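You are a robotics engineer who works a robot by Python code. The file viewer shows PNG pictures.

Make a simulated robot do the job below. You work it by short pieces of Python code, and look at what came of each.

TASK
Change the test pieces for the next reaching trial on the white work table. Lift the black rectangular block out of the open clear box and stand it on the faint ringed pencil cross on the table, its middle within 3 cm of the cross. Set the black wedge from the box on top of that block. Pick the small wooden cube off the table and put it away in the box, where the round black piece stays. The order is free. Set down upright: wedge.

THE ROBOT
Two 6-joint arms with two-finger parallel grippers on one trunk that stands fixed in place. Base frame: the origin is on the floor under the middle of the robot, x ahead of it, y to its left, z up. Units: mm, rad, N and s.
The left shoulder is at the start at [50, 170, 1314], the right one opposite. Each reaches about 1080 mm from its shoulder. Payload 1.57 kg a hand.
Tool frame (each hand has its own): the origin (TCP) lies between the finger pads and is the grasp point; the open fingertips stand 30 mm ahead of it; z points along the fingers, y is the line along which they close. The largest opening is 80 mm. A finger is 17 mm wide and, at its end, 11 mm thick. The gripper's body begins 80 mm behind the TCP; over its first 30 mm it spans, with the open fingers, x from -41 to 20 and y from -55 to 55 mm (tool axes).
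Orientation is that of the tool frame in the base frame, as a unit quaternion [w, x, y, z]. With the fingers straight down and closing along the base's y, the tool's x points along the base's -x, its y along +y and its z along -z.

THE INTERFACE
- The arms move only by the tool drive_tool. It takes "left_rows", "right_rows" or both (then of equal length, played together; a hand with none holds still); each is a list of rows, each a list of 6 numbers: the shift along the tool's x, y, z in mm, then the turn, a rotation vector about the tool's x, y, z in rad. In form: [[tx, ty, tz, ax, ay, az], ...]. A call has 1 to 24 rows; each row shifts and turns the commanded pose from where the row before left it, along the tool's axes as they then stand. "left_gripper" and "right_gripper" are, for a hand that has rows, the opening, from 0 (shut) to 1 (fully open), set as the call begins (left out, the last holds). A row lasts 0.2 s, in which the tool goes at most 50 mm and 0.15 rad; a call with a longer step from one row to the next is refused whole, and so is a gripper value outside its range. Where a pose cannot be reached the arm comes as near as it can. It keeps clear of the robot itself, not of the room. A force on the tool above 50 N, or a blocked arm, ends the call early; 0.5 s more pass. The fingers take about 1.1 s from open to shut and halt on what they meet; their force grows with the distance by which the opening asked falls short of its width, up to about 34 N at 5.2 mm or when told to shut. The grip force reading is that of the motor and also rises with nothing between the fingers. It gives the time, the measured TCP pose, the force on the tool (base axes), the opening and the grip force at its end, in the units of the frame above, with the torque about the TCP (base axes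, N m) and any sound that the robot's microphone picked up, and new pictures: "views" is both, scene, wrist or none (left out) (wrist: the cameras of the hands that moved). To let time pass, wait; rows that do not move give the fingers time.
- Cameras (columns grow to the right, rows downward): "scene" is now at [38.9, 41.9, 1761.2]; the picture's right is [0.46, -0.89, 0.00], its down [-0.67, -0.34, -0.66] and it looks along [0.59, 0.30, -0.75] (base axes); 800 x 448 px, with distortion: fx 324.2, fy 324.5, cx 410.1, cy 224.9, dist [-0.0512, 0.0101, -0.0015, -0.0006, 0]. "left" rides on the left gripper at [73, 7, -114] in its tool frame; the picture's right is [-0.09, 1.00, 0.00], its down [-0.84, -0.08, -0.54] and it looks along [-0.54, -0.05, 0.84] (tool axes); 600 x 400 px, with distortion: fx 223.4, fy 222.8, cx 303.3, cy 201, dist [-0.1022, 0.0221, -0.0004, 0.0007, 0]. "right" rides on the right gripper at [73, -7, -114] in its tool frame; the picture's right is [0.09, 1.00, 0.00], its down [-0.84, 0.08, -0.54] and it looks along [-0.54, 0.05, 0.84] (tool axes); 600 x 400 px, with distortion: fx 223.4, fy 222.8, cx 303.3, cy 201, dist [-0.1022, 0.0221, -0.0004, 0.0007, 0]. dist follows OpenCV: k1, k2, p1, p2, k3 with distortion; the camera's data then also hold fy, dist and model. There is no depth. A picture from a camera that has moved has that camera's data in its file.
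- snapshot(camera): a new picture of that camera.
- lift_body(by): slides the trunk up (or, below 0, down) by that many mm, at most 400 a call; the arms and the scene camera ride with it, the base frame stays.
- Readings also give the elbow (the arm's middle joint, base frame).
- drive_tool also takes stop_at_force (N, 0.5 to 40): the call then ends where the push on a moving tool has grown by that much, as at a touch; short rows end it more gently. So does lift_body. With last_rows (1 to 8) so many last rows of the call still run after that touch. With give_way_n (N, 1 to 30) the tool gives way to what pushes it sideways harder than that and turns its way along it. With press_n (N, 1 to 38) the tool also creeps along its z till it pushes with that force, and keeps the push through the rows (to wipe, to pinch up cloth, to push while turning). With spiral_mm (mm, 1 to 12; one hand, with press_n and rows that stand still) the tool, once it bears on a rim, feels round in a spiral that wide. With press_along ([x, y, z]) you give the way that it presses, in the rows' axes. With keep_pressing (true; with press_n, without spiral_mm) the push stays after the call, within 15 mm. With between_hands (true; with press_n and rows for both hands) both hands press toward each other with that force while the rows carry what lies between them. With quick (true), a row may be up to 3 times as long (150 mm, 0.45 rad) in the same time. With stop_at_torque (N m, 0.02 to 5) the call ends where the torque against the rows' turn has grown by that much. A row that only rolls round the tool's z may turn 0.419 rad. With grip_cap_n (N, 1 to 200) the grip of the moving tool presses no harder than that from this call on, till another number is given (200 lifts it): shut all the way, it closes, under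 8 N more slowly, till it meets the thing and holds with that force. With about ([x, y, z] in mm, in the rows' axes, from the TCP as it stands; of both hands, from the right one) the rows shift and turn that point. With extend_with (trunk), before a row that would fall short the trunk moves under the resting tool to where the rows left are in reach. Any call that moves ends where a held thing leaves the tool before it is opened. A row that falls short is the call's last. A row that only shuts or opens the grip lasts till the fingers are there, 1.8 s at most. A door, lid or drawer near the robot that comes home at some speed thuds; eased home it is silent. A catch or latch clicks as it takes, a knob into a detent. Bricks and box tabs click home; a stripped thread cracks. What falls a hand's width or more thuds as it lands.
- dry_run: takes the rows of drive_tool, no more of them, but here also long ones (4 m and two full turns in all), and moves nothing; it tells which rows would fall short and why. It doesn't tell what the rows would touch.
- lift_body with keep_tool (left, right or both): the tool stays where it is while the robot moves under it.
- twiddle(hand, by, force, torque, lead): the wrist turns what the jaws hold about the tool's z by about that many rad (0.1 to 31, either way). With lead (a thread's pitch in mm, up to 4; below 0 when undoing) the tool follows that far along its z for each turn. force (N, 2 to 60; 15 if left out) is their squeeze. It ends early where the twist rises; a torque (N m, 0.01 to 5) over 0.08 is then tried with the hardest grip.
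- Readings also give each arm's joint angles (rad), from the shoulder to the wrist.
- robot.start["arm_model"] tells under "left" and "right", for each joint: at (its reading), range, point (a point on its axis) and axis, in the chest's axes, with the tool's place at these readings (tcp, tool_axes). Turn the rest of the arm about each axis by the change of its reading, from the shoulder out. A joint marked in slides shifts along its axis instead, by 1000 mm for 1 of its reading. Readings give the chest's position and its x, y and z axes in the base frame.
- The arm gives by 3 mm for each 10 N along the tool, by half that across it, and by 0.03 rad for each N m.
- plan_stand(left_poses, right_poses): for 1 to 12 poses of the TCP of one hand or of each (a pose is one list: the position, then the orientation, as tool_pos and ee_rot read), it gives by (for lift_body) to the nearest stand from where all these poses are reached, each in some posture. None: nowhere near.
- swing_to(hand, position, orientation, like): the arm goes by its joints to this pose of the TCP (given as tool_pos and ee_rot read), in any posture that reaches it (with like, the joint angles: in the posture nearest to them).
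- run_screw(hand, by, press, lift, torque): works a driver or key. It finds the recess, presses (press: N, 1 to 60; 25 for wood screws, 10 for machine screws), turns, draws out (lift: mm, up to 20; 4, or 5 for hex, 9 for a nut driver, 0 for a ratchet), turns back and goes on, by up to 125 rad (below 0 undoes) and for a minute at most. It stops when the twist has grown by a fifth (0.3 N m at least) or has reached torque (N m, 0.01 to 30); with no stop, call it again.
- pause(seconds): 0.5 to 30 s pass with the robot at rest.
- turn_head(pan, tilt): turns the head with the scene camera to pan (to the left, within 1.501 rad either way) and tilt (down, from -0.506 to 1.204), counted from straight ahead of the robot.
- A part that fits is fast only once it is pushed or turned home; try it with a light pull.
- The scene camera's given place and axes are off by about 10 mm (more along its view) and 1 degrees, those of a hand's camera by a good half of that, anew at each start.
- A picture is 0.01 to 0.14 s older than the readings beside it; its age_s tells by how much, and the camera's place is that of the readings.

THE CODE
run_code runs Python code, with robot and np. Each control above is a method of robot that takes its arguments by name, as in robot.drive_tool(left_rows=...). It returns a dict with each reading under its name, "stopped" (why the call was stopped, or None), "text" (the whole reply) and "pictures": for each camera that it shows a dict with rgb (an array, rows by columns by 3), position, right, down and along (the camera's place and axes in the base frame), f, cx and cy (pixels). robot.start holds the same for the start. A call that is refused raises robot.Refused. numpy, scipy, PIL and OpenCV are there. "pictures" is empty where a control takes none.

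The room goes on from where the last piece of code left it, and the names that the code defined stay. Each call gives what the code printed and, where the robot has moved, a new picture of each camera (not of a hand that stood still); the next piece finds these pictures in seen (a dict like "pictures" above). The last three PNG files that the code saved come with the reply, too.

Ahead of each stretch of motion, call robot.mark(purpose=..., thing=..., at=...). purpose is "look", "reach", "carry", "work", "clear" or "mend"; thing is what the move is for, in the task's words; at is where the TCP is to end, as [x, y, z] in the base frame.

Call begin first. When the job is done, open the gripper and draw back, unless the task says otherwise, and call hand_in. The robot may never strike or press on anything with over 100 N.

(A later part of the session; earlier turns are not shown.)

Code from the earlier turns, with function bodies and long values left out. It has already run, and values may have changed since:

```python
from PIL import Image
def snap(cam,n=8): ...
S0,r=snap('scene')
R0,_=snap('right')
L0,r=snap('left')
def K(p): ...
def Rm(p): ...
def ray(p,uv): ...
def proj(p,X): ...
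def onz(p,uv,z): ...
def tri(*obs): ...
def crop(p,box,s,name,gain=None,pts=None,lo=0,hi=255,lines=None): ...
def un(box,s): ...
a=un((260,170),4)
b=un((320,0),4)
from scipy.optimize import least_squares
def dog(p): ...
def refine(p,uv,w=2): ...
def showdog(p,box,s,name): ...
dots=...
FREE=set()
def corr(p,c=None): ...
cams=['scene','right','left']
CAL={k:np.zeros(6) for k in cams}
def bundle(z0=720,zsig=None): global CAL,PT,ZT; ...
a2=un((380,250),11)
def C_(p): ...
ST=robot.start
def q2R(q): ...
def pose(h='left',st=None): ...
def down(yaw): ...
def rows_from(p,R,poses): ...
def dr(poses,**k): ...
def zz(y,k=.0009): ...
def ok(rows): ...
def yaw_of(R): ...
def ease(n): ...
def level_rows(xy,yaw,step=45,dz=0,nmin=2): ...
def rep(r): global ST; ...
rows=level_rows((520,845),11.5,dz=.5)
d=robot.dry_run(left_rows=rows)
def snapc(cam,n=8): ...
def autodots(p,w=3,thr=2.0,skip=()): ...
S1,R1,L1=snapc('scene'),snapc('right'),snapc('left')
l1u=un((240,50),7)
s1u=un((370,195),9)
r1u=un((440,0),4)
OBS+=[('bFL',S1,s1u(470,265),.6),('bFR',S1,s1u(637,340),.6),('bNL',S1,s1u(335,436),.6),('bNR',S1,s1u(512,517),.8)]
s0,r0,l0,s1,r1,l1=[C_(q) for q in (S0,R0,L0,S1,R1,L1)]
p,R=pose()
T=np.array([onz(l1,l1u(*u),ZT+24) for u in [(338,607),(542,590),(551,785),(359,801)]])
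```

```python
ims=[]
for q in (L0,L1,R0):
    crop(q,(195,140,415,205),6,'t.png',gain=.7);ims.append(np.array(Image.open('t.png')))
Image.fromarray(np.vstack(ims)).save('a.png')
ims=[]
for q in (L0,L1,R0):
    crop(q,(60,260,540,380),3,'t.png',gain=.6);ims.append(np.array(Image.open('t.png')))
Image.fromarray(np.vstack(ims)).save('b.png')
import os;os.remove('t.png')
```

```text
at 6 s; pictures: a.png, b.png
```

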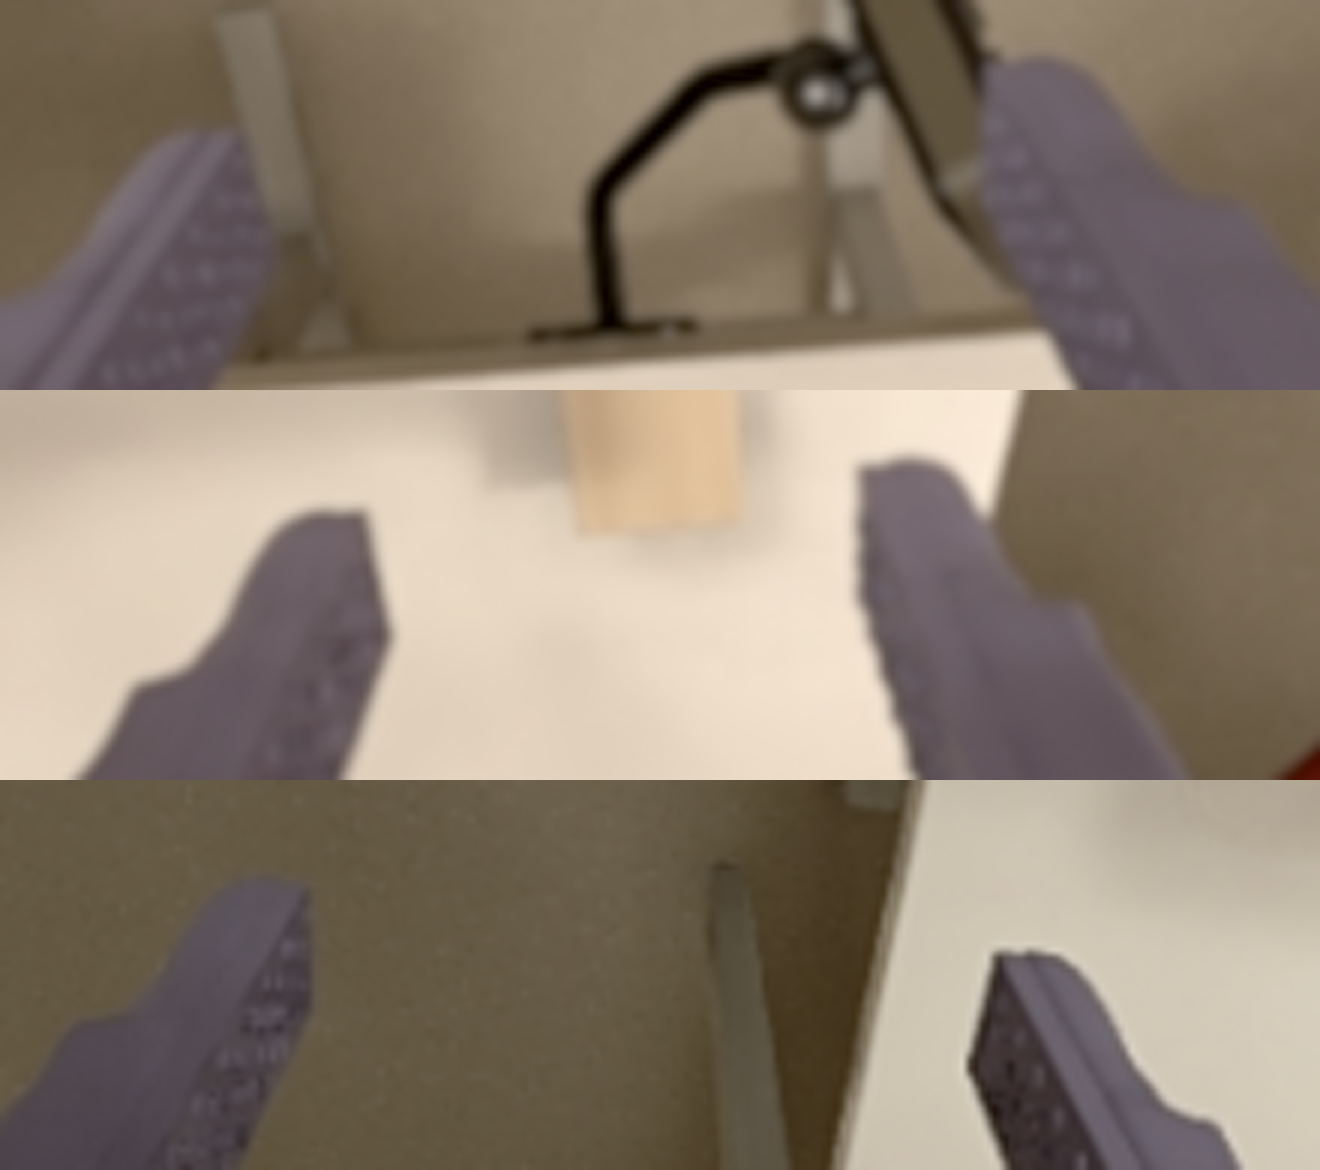

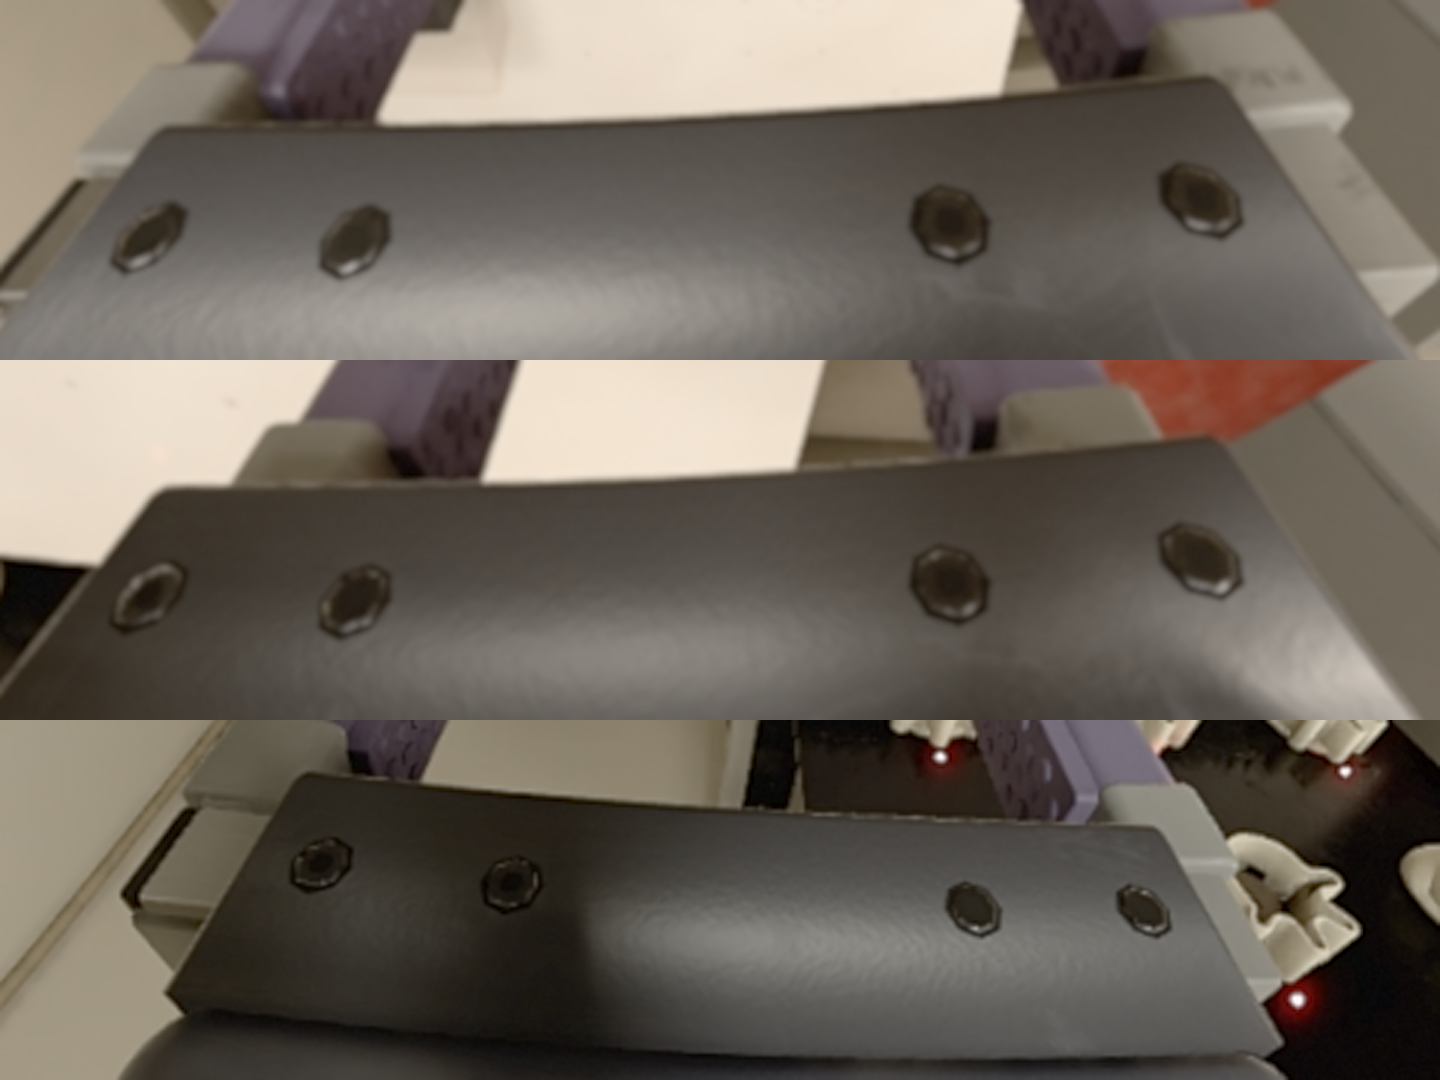

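```python
tu=un((195,140),6);su=un((60,260),3)
def toolcam(p,h):
    pp,RR=pose(h,robot.start);q=dict(p);Ri=RR.inv()
    q['position']=Ri.apply(p['position']-pp)
    for k in('right','down','along'): q[k]=Ri.apply(p[k])
    return q
TC={'left':toolcam(L0,'left'),'right':toolcam(R0,'right')}
for k in TC: print(k,TC[k]['position'].round(1))
TIPS=[('left',80,[tu(240,130),tu(274,245),tu(985,63),tu(983,188)]),
      ('left',52,[tu(366,512-390),tu(392,635-390),tu(858,466-390),tu(860,590-390)]),
      ('right',80,[tu(311,886-780),tu(313,1000-780),tu(996,953-780),tu(968,1066-780)])]
SCR=[('left',[su(148,237),su(354,240),su(950,223),su(1201,200)]),('right',[su(321,864-720),su(512,883-720),su(973,908-720),su(1143,910-720)])]
G=np.array([8.5,0,30,20,35,20,-72.])
def toolres(C,g):
    r=[(g[0]-8.5)/.7,g[1]/1.,(g[2]-30)/.7,(g[3]-20)/3]
    for h,w,us in TIPS:
        y=w/2+g[1];r+=list(((proj(corr(TC[h],C[h]),[(g[0],-y,g[2]),(-g[0],-y,g[2]),(g[0],y,g[2]),(-g[0],y,g[2])])-us)/.7).ravel())
    for h,us in SCR:
        r+=list(((proj(corr(TC[h],C[h]),[(g[3],y,g[6]) for y in(-g[4],-g[5],g[5],g[4])])-us)/.7).ravel())
    return r
def bundle(z0=None,zsig=None,verbose=()):
    global CAL,PT,ZT,G
    z0=z0 or ZT
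    names=sorted({o[0] for o in OBS});pics=[]
    for o in OBS:
        if not any(o[1] is q for q in pics): pics.append(o[1])
    x0=[np.concatenate([CAL[k] for k in cams]),[z0]]
    for n in names:
        oo=[(corr(o[1]),o[2]) for o in OBS if o[0]==n]
        x0.append(tri(*oo)[0] if n in FREE else onz(*oo[0],z0))
    x0=np.concatenate(x0+[np.zeros(6*len(pics)),G]);N=len(names)
    def res(x,show=False):
        C={k:x[6*i:6*i+6] for i,k in enumerate(cams)};z=x[18];X=dict(zip(names,x[19:19+3*N].reshape(-1,3)));E=x[19+3*N:-7].reshape(-1,6);r=[]
        for p,e in zip(pics,E):
            oo=[o for o in OBS if o[1] is p];q=corr(p,C[p['cam']]+e)
            d=(proj(q,[X[o[0]] for o in oo])-[o[2] for o in oo])
            if show:
                p['e']=e.copy(); print(p['cam'],'rms',np.sqrt((d**2).mean()).round(2),'max',oo[np.abs(d).max(1).argmax()][0],np.abs(d).max().round(2),'e',np.degrees(e[:3]).round(2),e[3:].round(1))
            r+=list((d/np.array([o[3] for o in oo])[:,None]).ravel())
            r+=list(e[:3]/.002)+list(e[3:]/.6)
        for k in cams:
            s=1 if k=='scene' else .55
            r+=list(C[k][:3]/(.012*s))+list(C[k][3:]/(np.array([6,6,10])*s))
        for n in names:
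            if n not in FREE: r.append((X[n][2]-z)/.2)
        if zsig: r.append((z-z0)/zsig)
        t=toolres(C,x[-7:])
        if show: print('tool res',np.round(t,1))
        return np.array(r+t)
    s=least_squares(res,x0,loss='soft_l1',f_scale=2,x_scale='jac');x=s.x;res(x,True)
    sd=np.sqrt(np.diag(np.linalg.pinv(s.jac.T@s.jac)))
    CAL={k:x[6*i:6*i+6] for i,k in enumerate(cams)};ZT=x[18];PT=dict(zip(names,x[19:19+3*N].reshape(-1,3)));G=x[-7:]
    for i,k in enumerate(cams): print(k,np.degrees(CAL[k][:3]).round(2),CAL[k][3:].round(1),'sd',np.degrees(sd[6*i:6*i+3]).round(2),sd[6*i+3:6*i+6].round(1))
    print('ZT',ZT.round(1),sd[18].round(1),'G',G.round(1))
    for i,n in enumerate(names):
        if n[0]!='d': print(n,PT[n].round(1),sd[19+3*i:22+3*i].round(1))
bundle()
s0,r0,l0,s1,r1,l1=[C_(q) for q in (S0,R0,L0,S1,R1,L1)]
for u in [(346,567),(529,546)]: print('bottom',onz(l1,l1u(*u),ZT).round(1))
T=np.array([onz(l1,l1u(*u),ZT+24) for u in [(338,607),(542,590),(551,785),(359,801)]]);print(T.round(1),T.mean(0))
print('box floor far edge',[onz(r1,r1u(*u),ZT+3).round() for u in [(115,785),(260,805),(400,826)]])
print('wedge',[onz(r1,r1u(*u),ZT+3).round() for u in [(368,320),(190,634)]])
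```

```text
left [  72.7    6.5 -114.8]
right [  71.8   -6.  -114.5]
scene rms 0.13 max cFL 0.4 e [ 0.02  0.01 -0.02] [-0.  -0.1  0.1]
right rms 0.11 max d4 0.4 e [-0.04  0.02  0.02] [0.1 0.1 0.1]
left rms 0.2 max cNR 0.71 e [0.07 0.03 0.01] [ 0.1 -0.2  0. ]
scene rms 0.12 max bNR 0.28 e [-0.   -0.02  0.  ] [-0.1  0.  -0.1]
right rms 0.09 max d2 0.16 e [ 0.01 -0.1  -0.01] [-0.2 -0.1  0.3]
left rms 0.08 max d4 0.16 e [ 0.01 -0.08 -0.03] [-0.1  0.2 -0.4]
tool res [-1.3  1.   0.1 -0.5  0.8  0.2  0.3  1.4  0.5  0.5 -0.1  0.8 -0.  -0.7
 -0.  -1.1  0.  -0.2 -0.   0.3 -0.   0.4  0.5  0.6  0.5 -0.5  0.6 -1.4
 -0.1 -0.2 -0.   0.4 -0.2  0.2 -0.1 -0.6  0.1  0.1 -0.4  0.3 -0.2  0.1
 -0.  -0.3]
scene [ 0.68 -0.69 -0.67] [-10.3  -2.2  16.1] sd [0.18 0.21 0.16] [4.  3.3 3.3]
right [-0.02  0.05 -0.42] [-0.4  2.8 -1.4] sd [0.13 0.1  0.1 ] [0.2 0.6 2.4]
left [0.19 0.04 0.02] [ 4.1  6.8 11.9] sd [0.11 0.11 0.1 ] [0.3 0.6 2.3]
ZT 720.2 2.3 G [  7.6   1.   30.1  18.5  34.1  18.7 -89.2]
bFL [628.5 329.  780.1] [1.7 1.9 3.5]
bFR [623.6 267.4 781.2] [1.7 1.7 3.6]
bNL [543.5 332.7 782.1] [1.5 1.7 3.2]
bNR [539.9 270.9 781.4] [1.5 1.7 3.5]
cFL [956.5 904.4 720.3] [3.1 3.4 2.4]
cFR [954.8 135.1 720.2] [2.8 1.9 2.4]
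cNL [450.9 903.6 720.2] [1.3 1.1 2.4]
cNR [449.7 134.3 720.2] [2.4 2.2 2.4]
cross [671.  690.5 720.3] [1.4 0.8 2.4]
bottom [516.6 831.1 720.2]
bottom [511.3 855.2 720.2]
[[515.1 831.5 744.2]
 [510.5 855.6 744.2]
 [535.3 860.1 744.2]
 [540.  835.9 744.2]] [525.23615919 845.77966108 744.24771384]
box floor far edge [array([682., 228., 723.]), array([684., 281., 723.]), array([686., 337., 723.])]
wedge [array([554., 229., 723.]), array([633., 226., 723.])]
at 6 s; pictures: none, as the robot has not moved
```

```python
robot.mark(purpose='reach',thing='small wooden cube',at=[525,846,756])
rep(robot.lift_body(by=756-pose()[0][2],stop_at_force=8))
if ST['stopped'] is None:
    rows=level_rows((525.3,845.8),11.4,nmin=1)+[[0]*6]*4
    rep(robot.drive_tool(left_rows=rows,left_gripper=0,grip_cap_n=20))
```

```text
t 10.9 stop None pos [520.4, 842.5, 757.2] yaw 11.4 zax [-0.006 -0.003 -1.   ] F [0.2, -0.3, 1.1] T [0.01, 0.0, -0.05] grip 52.0 0.0 | R [639.2, 25.7, 758.2] [-0.2, 0.4, 0.8]
t 12.6 stop None pos [527.4, 845.3, 756.9] yaw 11.7 zax [ 0.    -0.004 -1.   ] F [-0.3, -0.4, 0.6] T [0.04, -0.01, 0.0] grip 24.1 18.4 | R [639.1, 25.2, 758.3] [-0.3, -0.2, 0.0]
    left joints allow a turn about the tool's z of: [2.269, -3.665]
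at 13 s; pictures: scene, right, left
```

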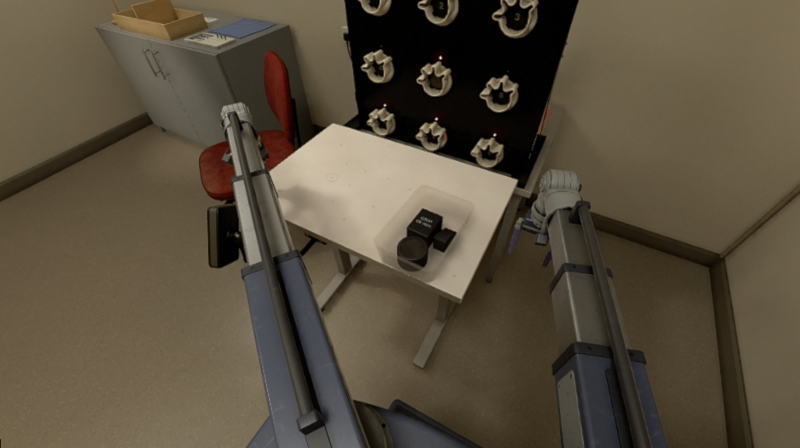

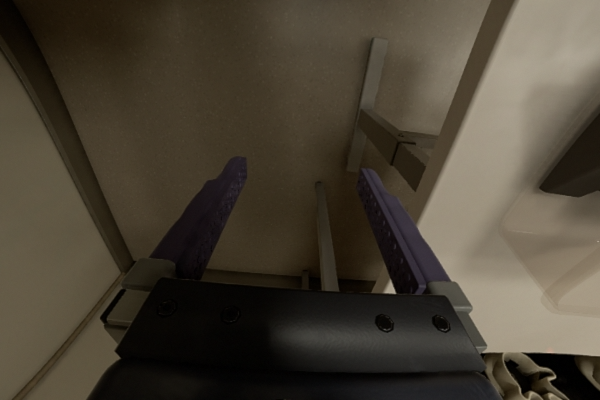

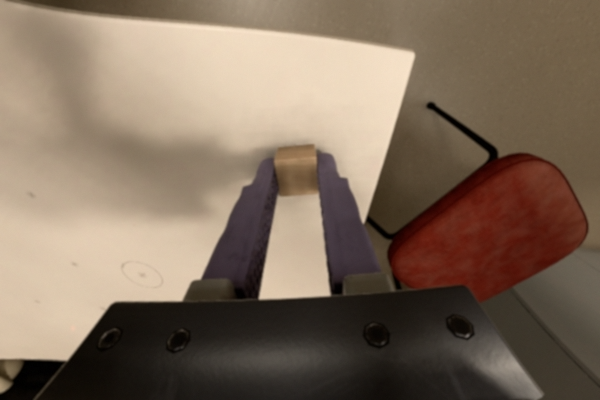

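```python
S2,R2,L2=snapc('scene'),snapc('right'),snapc('left')
for q in (S2,R2,L2): autodots(q)
bundle()
s0,r0,l0,s1,r1,l1,s2,r2,l2=[C_(q) for q in (S0,R0,L0,S1,R1,L1,S2,R2,L2)]
for z in (790,795,800,805):
    print(z,'S',[onz(s0,a2(*u),z)[:2].round() for u in [(445,35),(905,250),(15,650),(520,930)]])
    print(z,'R',[onz(r0,b(*u),z)[:2].round() for u in [(585,645),(275,585),(915,10),(470,10)]])
    print(z,'R1',[onz(r1,r1u(*u),z)[:2].round() for u in [(630,1040),(240,1000),(380,640),(600,330),(420,660)]])
def rect(cx,cy,lx,ly,yaw,z):
    c_,s_=np.cos(np.radians(yaw)),np.sin(np.radians(yaw))
    v=[np.array([cx+c_*i*lx/2-s_*j*ly/2,cy+s_*i*lx/2+c_*j*ly/2,z]) for i,j in[(1,1),(1,-1),(-1,-1),(-1,1)]]
    return [(v[i],v[(i+1)%4]) for i in range(4)]
LN=rect(573,288,262,174,-2,796)+rect(572,288,228,140,-2,722)+rect(657,305,25,25,-2,723)
crop(s2,(365,175,485,290),8,'a.png',gain=.7,lines=LN)
crop(r0,(360,0,560,180),5,'b.png',lines=LN)
crop(r2,(460,80,600,340),4,'c.png',gain=.6,lines=LN)
```

```text
scene [('cross', [0.2, -0.1], np.float64(6.3)), ('d1', [0.4, -0.2], np.float64(11.8)), ('d2', [0.2, -0.0], np.float64(8.1)), ('d3', [0.2, -0.1], np.float64(8.5)), ('d4', [0.4, -0.0], np.float64(7.5)), ('d5', [0.3, -0.3], np.float64(5.9)), ('d6', [0.2, -0.1], np.float64(7.1)), ('d7', [0.3, 0.1], np.float64(7.1)), ('d8', [0.4, -0.0], np.float64(3.8)), ('d9', [0.2, 0.0], np.float64(5.8)), ('d10', [0.1, 0.1], np.float64(6.2)), ('d11', [0.0, 0.0], np.float64(3.9)), ('d12', [0.3, -0.1], np.float64(2.9))]
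right []
left [('cross', [1.0, -0.1], np.float64(16.4)), ('d5', [1.4, -0.3], np.float64(14.7)), ('d6', [1.0, -0.3], np.float64(17.3)), ('d8', [0.9, -0.4], np.float64(10.3))]
scene rms 0.13 max cFL 0.41 e [ 0.02  0.01 -0.02] [ 0.  -0.1  0.1]
right rms 0.12 max d4 0.4 e [-0.04  0.02  0.02] [0.1 0.1 0.1]
left rms 0.19 max cNR 0.72 e [0.08 0.04 0.01] [ 0.1 -0.2  0. ]
scene rms 0.11 max bNR 0.28 e [ 0.   -0.01 -0.01] [-0.  0. -0.]
right rms 0.11 max d2 0.18 e [ 0.01 -0.11 -0.02] [-0.2 -0.1  0.3]
left rms 0.1 max cross 0.2 e [ 0.01 -0.06 -0.03] [ 0.1  0.2 -0.3]
scene rms 0.08 max d5 0.21 e [-0.01 -0.02  0.01] [-0.1  0.  -0. ]
left rms 0.05 max cross 0.09 e [-0.   -0.03 -0.01] [-0.2  0.1 -0.1]
tool res [-1.3  1.1  0.1 -0.5  0.8  0.2  0.3  1.4  0.5  0.5 -0.1  0.9 -0.  -0.7
 -0.  -1.1  0.  -0.2 -0.   0.3 -0.   0.4  0.5  0.5  0.5 -0.5  0.6 -1.4
 -0.2 -0.2 -0.   0.4 -0.1  0.2 -0.1 -0.6  0.1  0.1 -0.4  0.3 -0.2  0.1
 -0.  -0.2]
scene [ 0.72 -0.65 -0.69] [-11.5  -1.4  15.7] sd [0.16 0.19 0.14] [3.5 2.7 3.2]
right [-0.03  0.04 -0.43] [-0.3  2.8 -1.4] sd [0.13 0.1  0.1 ] [0.2 0.6 2.4]
left [0.19 0.05 0.01] [ 4.1  6.8 11.9] sd [0.11 0.1  0.1 ] [0.3 0.6 2.3]
ZT 719.9 2.3 G [  7.6   1.1  30.1  18.5  34.   18.7 -89.2]
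bFL [628.6 329.3 779.7] [1.7 1.8 3.4]
bFR [623.8 267.6 780.8] [1.7 1.7 3.6]
bNL [543.6 333.  781.6] [1.4 1.7 3.1]
bNR [539.9 271.2 781. ] [1.5 1.7 3.4]
cFL [956.8 904.9 720. ] [2.9 3.3 2.3]
cFR [955.3 135.2 719.9] [2.7 1.9 2.3]
cNL [450.8 903.9 719.9] [1.2 0.9 2.3]
cNR [449.8 134.4 719.9] [2.4 2.1 2.3]
cross [671.3 690.9 720. ] [1.3 0.7 2.3]
790 S [array([712., 370.]), array([704., 200.]), array([448., 379.]), array([440., 209.])]
790 R [array([706., 375.]), array([695., 198.]), array([442., 380.]), array([462., 210.])]
790 R1 [array([711., 361.]), array([705., 233.]), array([610., 204.]), array([555., 204.]), array([612., 215.])]
795 S [array([709., 369.]), array([701., 199.]), array([446., 377.]), array([438., 208.])]
795 R [array([704., 370.]), array([693., 196.]), array([443., 376.]), array([464., 208.])]
795 R1 [array([706., 350.]), array([701., 226.]), array([608., 197.]), array([556., 198.]), array([611., 209.])]
800 S [array([705., 367.]), array([697., 198.]), array([444., 376.]), array([436., 207.])]
800 R [array([702., 366.]), array([692., 193.]), array([445., 372.]), array([465., 205.])]
800 R1 [array([702., 339.]), array([696., 219.]), array([607., 191.]), array([556., 192.]), array([609., 202.])]
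805 S [array([702., 365.]), array([694., 198.]), array([442., 374.]), array([434., 207.])]
805 R [array([701., 362.]), array([690., 191.]), array([446., 367.]), array([466., 203.])]
805 R1 [array([697., 327.]), array([692., 212.]), array([605., 185.]), array([557., 185.]), array([608., 196.])]
at 13 s; pictures: a.png, b.png, c.png
```

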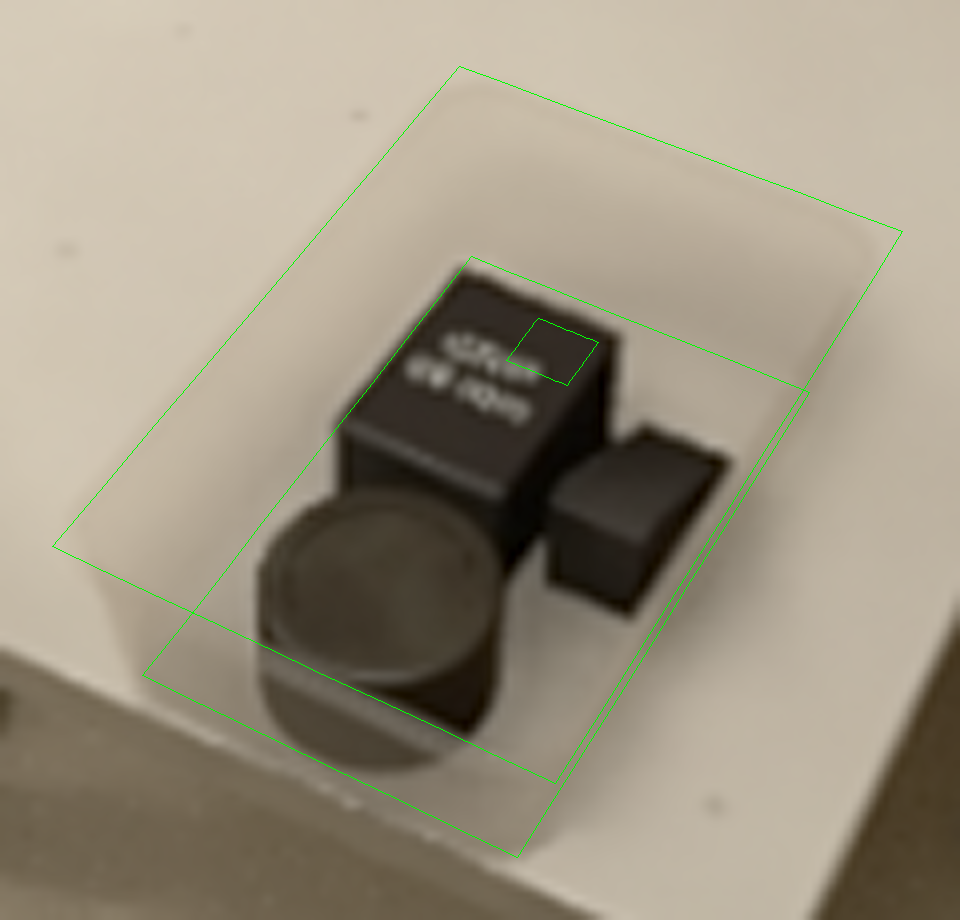

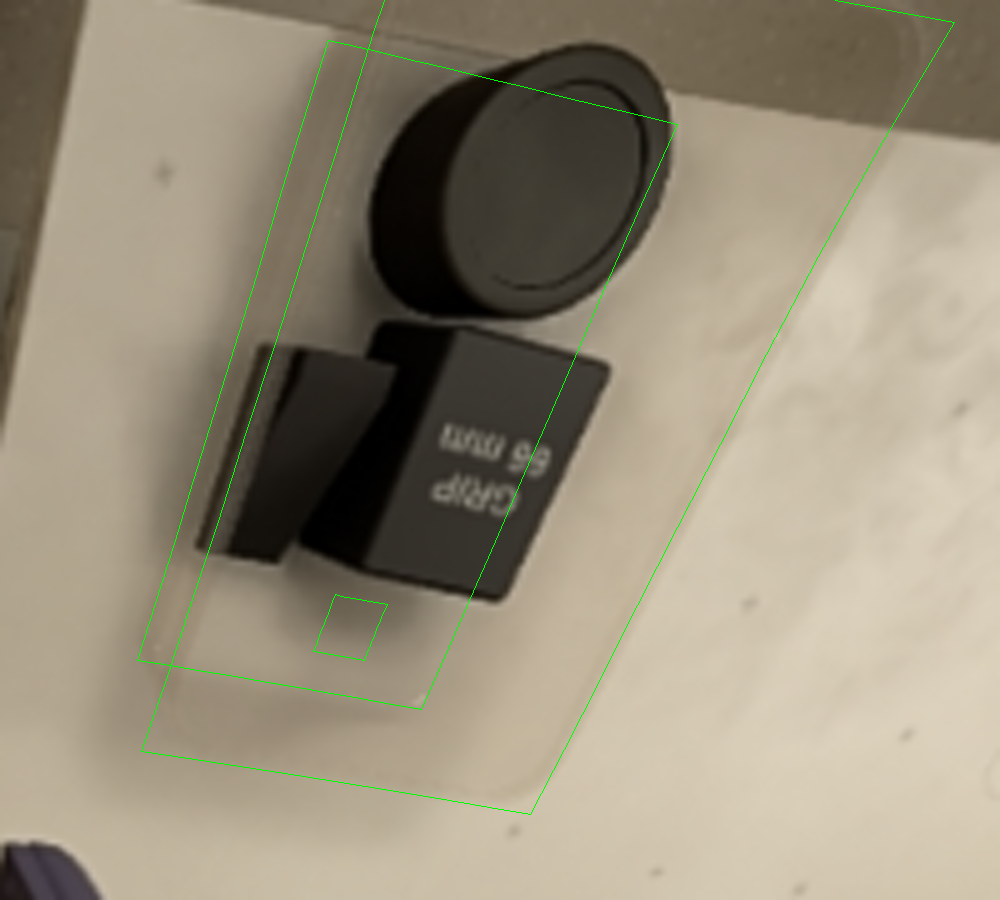

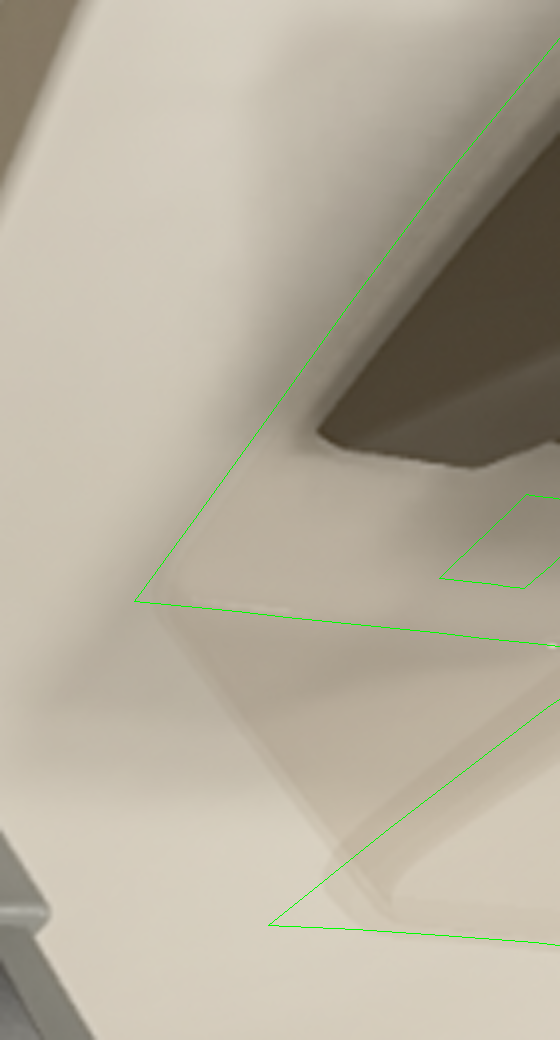

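```python
robot.mark(purpose='carry',thing='small wooden cube',at=[658,305,759])
rep(robot.lift_body(by=103))
rows=level_rows((658,305),-3)
d=robot.dry_run(left_rows=rows);print(len(rows),d['text'])
if not d['text'].startswith('every'):
    for dz in (-1,1,-2,2,-3,3,-4,4,-6,6):
        rows=level_rows((658,305),-3,dz=dz);d=robot.dry_run(left_rows=rows);print(dz,d['text'][:150])
        if d['text'].startswith('every'): break
if d['text'].startswith('every'):
    rep(robot.drive_tool(left_rows=rows))
```

```text
t 14.4 stop None pos [526.9, 844.7, 860.1] yaw 11.7 zax [ 0.    -0.004 -1.   ] F [-0.1, 0.0, -0.2] T [0.0, -0.01, -0.01] grip 24.1 18.5 | R [639.7, 24.7, 861.4] [-0.2, 0.6, -0.4]
15 every row is in reach
t 16.6 stop None pos [602.7, 522.5, 861.0] yaw 2.6 zax [-0.004 -0.    -1.   ] F [-0.4, 0.4, 0.0] T [0.0, 0.01, 0.0] grip 24.1 18.6 | R [639.7, 24.5, 861.5] [1.3, 0.3, 0.4]
    left hand out of reach, approached as far as the arm can: row 9 (row 9: the arm can't take that pose from this posture; short by 12.0 mm and 0.0 rad)
    left joints allow a turn about the tool's z of: [2.443, -3.491]
at 17 s; pictures: scene, right, left
```

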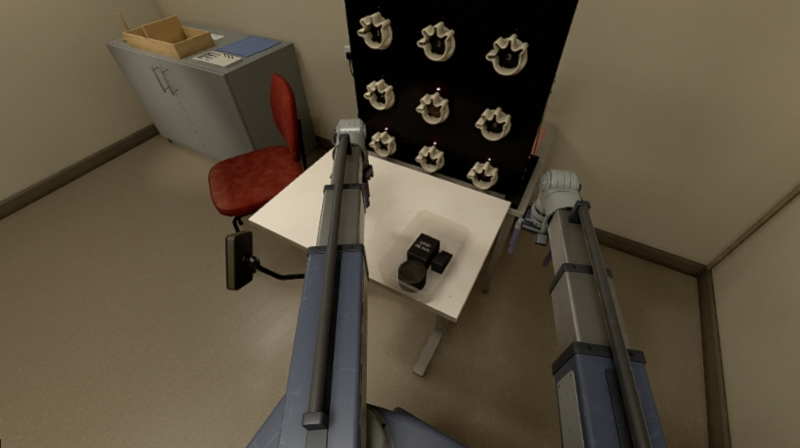

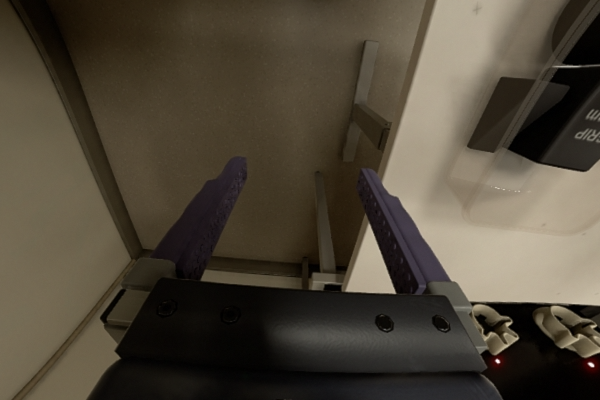

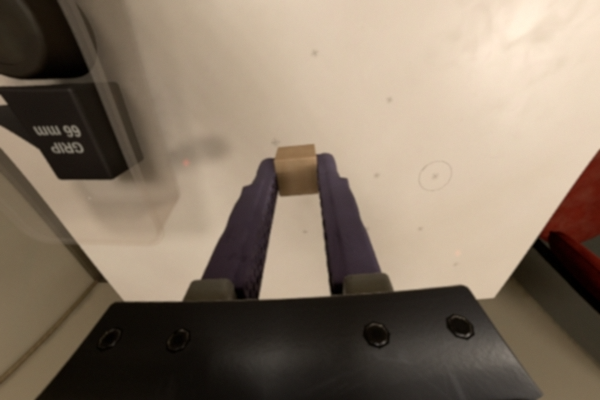

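```python
S3,R3,L3=snapc('scene'),snapc('right'),snapc('left')
for q in (R3,L3): autodots(q)
def best_rows(xy,yaw,**k):
    dzs=np.arange(-5,5.1,.5)
    o=np.array([ok(level_rows(xy,yaw,dz=dz,**k)) for dz in dzs])
    print(''.join('#' if v else '.' for v in o))
    dz=float(np.median(dzs[o]));print('dz',dz)
    return level_rows(xy,yaw,dz=dz,**k)
rows=best_rows((658,305),-3)
print(ST['left_joint angles'],ST['chest position'],ST['chest axes'])
crop(L3,(0,60,200,260),5,'a.png',gain=.6)
crop(R3,(440,40,600,240),5,'b.png',gain=.6)
```

```text
right [('d1', [1.5, -1.6], np.float64(16.1)), ('d2', [1.1, -0.4], np.float64(12.3)), ('d8', [1.3, 0.4], np.float64(8.8)), ('d11', [1.1, 0.1], np.float64(7.5))]
left [('cross', [0.8, -0.0], np.float64(16.4)), ('d3', [0.0, 0.2], np.float64(11.5)), ('d4', [0.6, 0.1], np.float64(17.3)), ('d5', [0.9, -0.1], np.float64(17.1)), ('d6', [0.6, 0.2], np.float64(18.1)), ('d8', [0.6, 0.1], np.float64(13.3)), ('d9', [0.6, -0.3], np.float64(14.6)), ('d10', [0.5, -0.1], np.float64(11.5))]
...............######
dz 3.75
[0.565, 0.0, 0.134, 0.12, -0.002, -1.573, -0.517] [1.7, 1.0, 1081.6] [[1.0, 0.0001, -0.0005], [-0.0001, 1.0, -0.0009], [0.0005, 0.0009, 1.0]]
at 17 s; pictures: scene, a.png, b.png
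```

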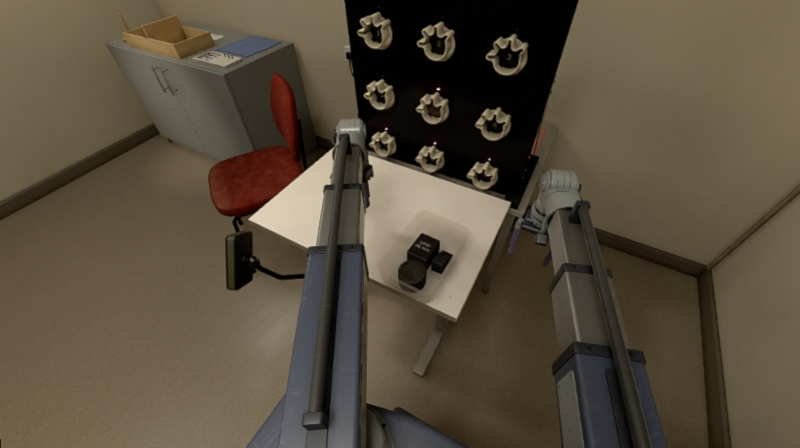

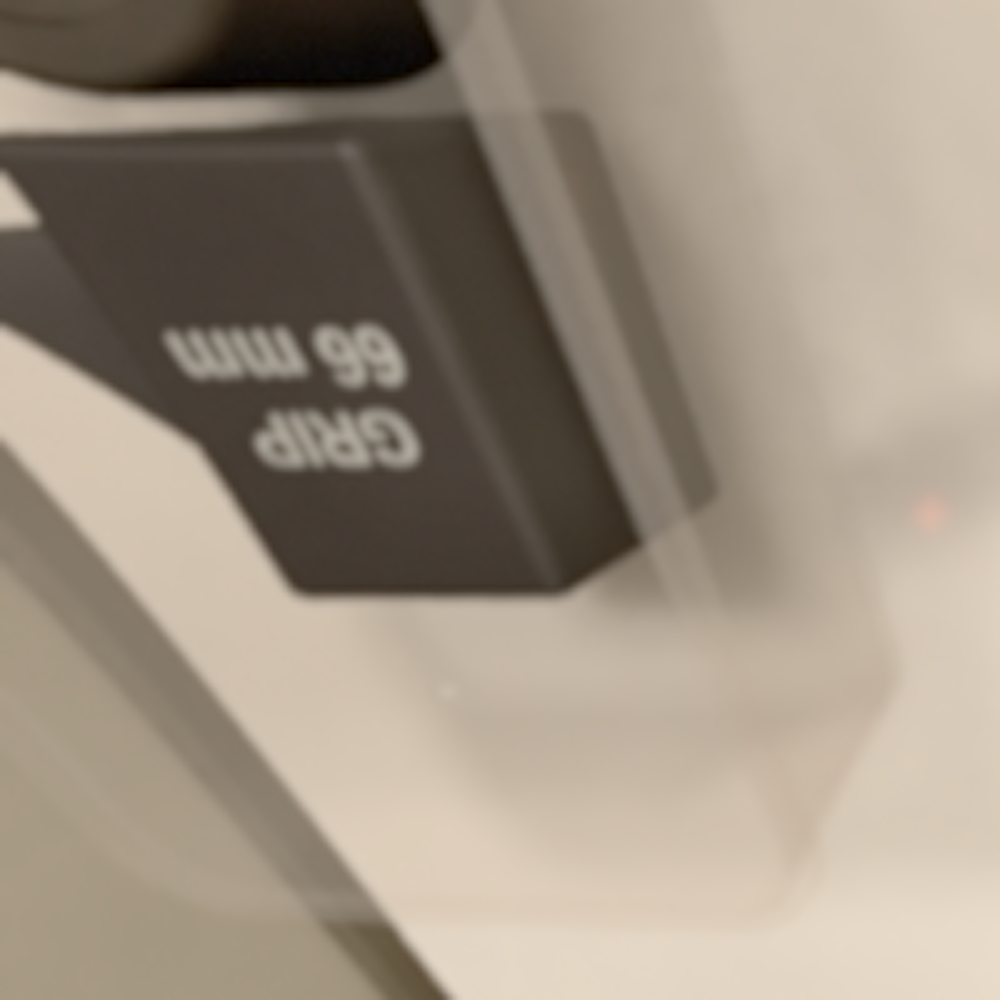

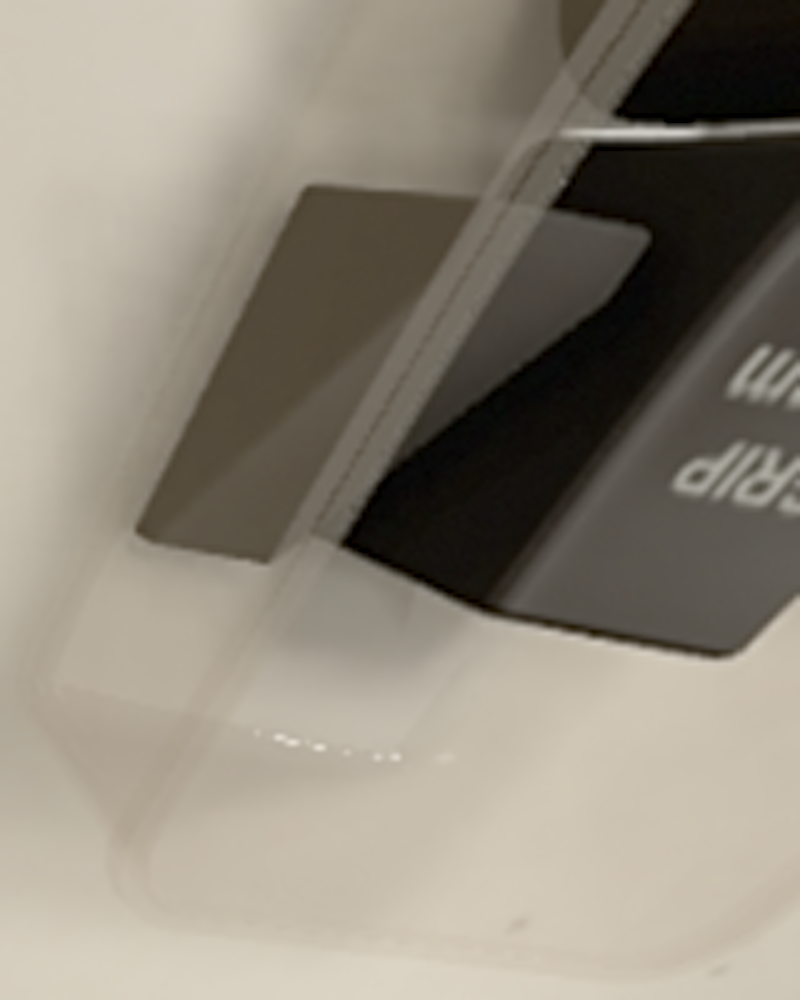

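```python
p,R=pose()
dzs=np.arange(-8,10.1,1)
print('here',''.join('#' if ok([[0,0,-dz,0,0,0]]) else '.' for dz in dzs))
for d in [(100,0),(-100,0),(0,100),(0,-100),(0,-200)]:
    print(d,''.join('#' if ok([[d[0],d[1],-dz,0,0,0]]) else '.' for dz in dzs))
print('target',''.join('#' if ok(level_rows((658,305),-3,dz=dz)) else '.' for dz in dzs))
```

```text
here ......######.......
(100, 0) ........#####......
(-100, 0) ........#####......
(0, 100) ........#####......
(0, -100) ........#####......
(0, -200) ........#.####.....
target ...........###.....
at 17 s; pictures: scene
```

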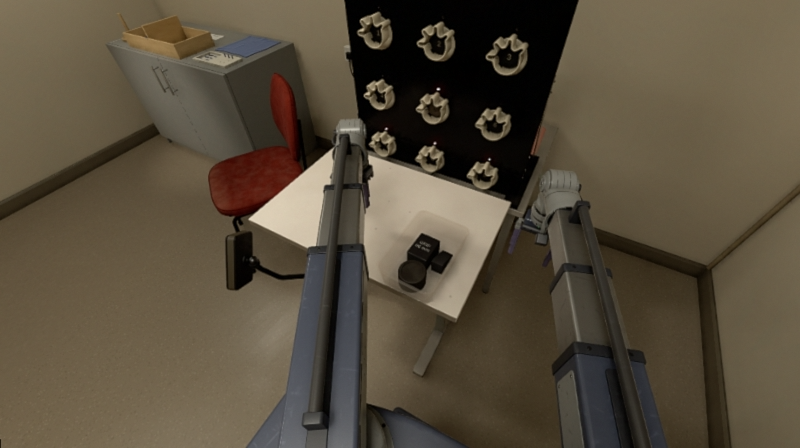

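```python
def off_rows(xy,yaw,dz0,dz,**k):
    rows=level_rows(xy,yaw,dz=dz,**k);rows[0][2]-=float(dz0);return rows
def best_rows(xy,yaw,ramps=(-1.5,0,1.5),**k):
    dzs=np.arange(-3,5.1,.5);best=None
    for rp in ramps:
        o=np.array([ok(off_rows(xy,yaw,d0,rp,**k)) for d0 in dzs])
        print(rp,''.join('#' if v else '.' for v in o))
        sc=o.sum()-.01*abs(rp)
        if o.any() and (best is None or sc>best[0]): best=(sc,float(np.median(dzs[o])),rp)
    print('best',best)
    return off_rows(xy,yaw,best[1],best[2],**k)
rows=best_rows((658,305),-3)
robot.mark(purpose='carry',thing='small wooden cube',at=[658,305,759])
rep(robot.drive_tool(left_rows=rows))
L4=snapc('left');autodots(L4)
crop(L4,(150,0,450,260),4,'a.png',gain=.6)
```

```text
-1.5 .................
0 ..........###....
1.5 .......#####.....
best (np.float64(4.985), 1.5, 1.5)
t 18.8 stop None pos [662.4, 304.3, 860.9] yaw -2.6 zax [-0.002 -0.002 -1.   ] F [-0.2, 1.0, -0.6] T [-0.04, -0.02, 0.02] grip 24.1 18.7 | R [639.2, 24.9, 861.3] [-1.0, 0.1, 0.5]
    left joints allow a turn about the tool's z of: [2.618, -3.142]
left [('d2', [-0.3, -0.1], np.float64(17.1)), ('d3', [-0.5, 0.1], np.float64(11.9)), ('d6', [-0.2, -0.1], np.float64(16.3)), ('d7', [0.5, -0.1], np.float64(16.5)), ('d8', [0.2, -0.1], np.float64(15.4)), ('d11', [0.1, -0.1], np.float64(8.8)), ('d12', [0.5, 0.1], np.float64(8.8))]
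at 19 s; pictures: scene, left, a.png
```

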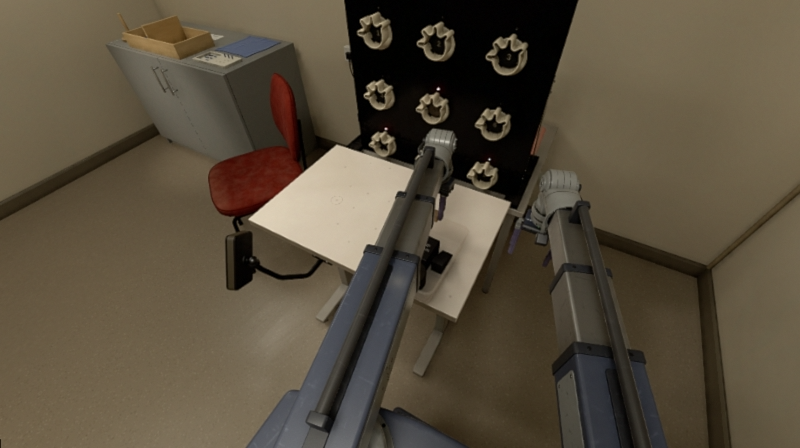

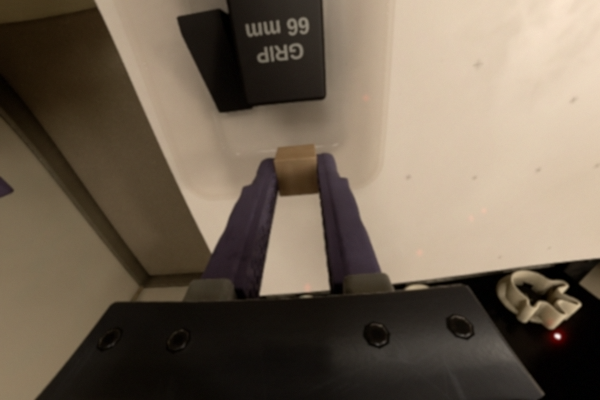

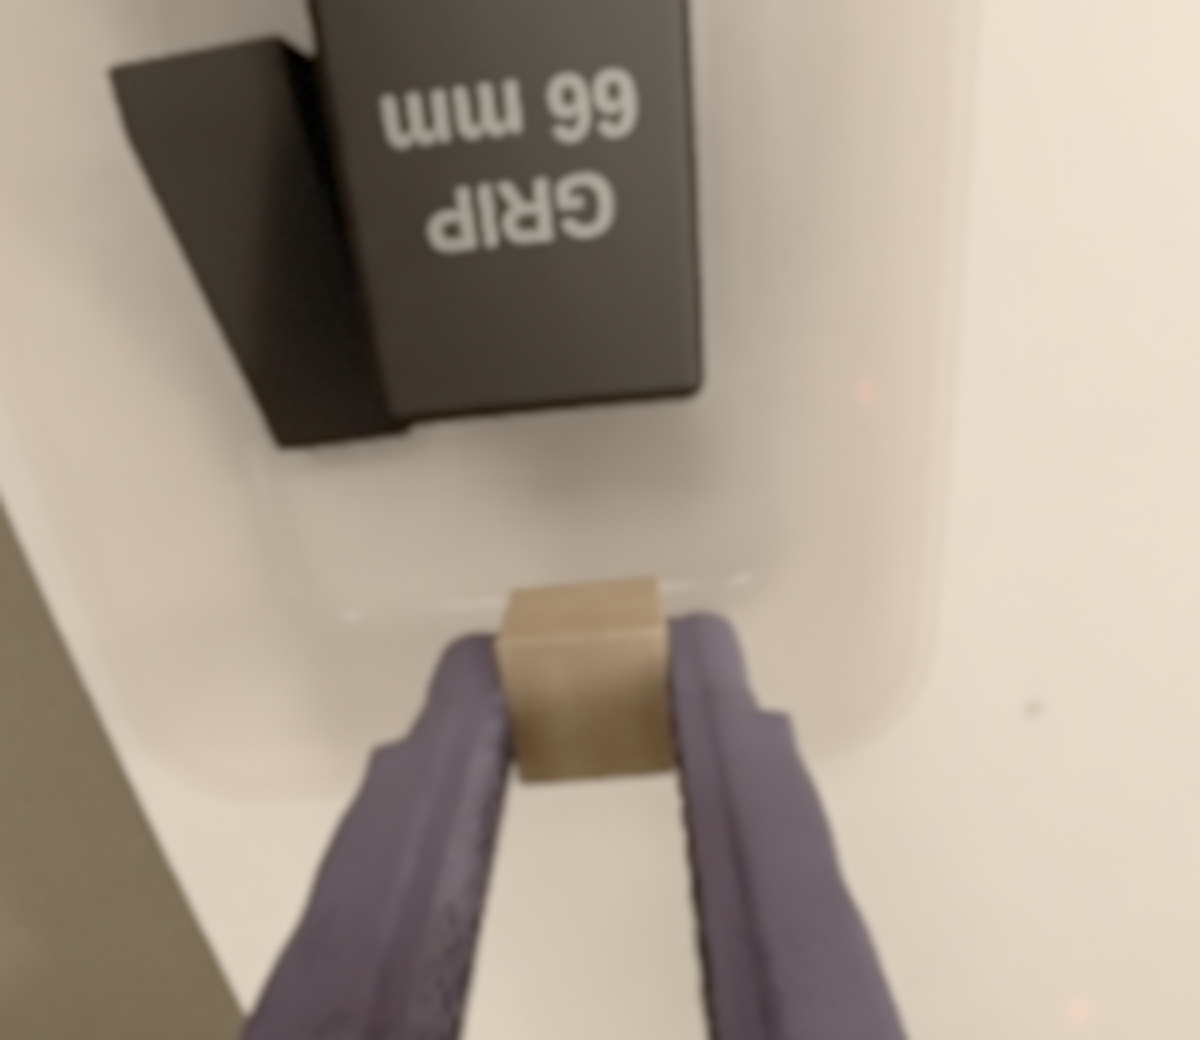

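```python
l4=corr(L4);l4u=un((150,0),4)
far=[onz(l4,l4u(*u),ZT+3) for u in [(350,616),(745,578)]];blk=[onz(l4,l4u(*u),780) for u in [(420,422),(690,397)]]
print(np.round(far),np.round(blk))
if min(f[0] for f in far)>678 and max(f[0] for f in blk)<638:
    rep(robot.lift_body(by=-88))
    rep(robot.lift_body(by=-19,stop_at_force=3))
```

```text
[[682. 227. 723.]
 [687. 342. 723.]] [[625. 274. 780.]
 [629. 328. 780.]]
t 20.3 stop None pos [662.3, 303.6, 773.1] yaw -2.6 zax [-0.002 -0.002 -1.   ] F [0.1, 0.4, -0.3] T [-0.02, -0.01, 0.01] grip 24.1 18.3 | R [639.5, 25.5, 773.2] [0.8, -0.2, 0.5]
t 22.0 stop the force on the tool changed by as much as was asked; the commanded pose is now the measured one pos [662.3, 304.7, 761.5] yaw -2.6 zax [-0.002 -0.002 -1.   ] F [-0.5, 0.9, 0.3] T [0.02, -0.02, -0.01] grip 24.1 18.6 | R [639.3, 25.2, 760.6] [0.4, 0.0, -0.4]
    stopped: the force on the tool changed by as much as was asked; the commanded pose is now the measured one
at 22 s; pictures: scene, right, left
```

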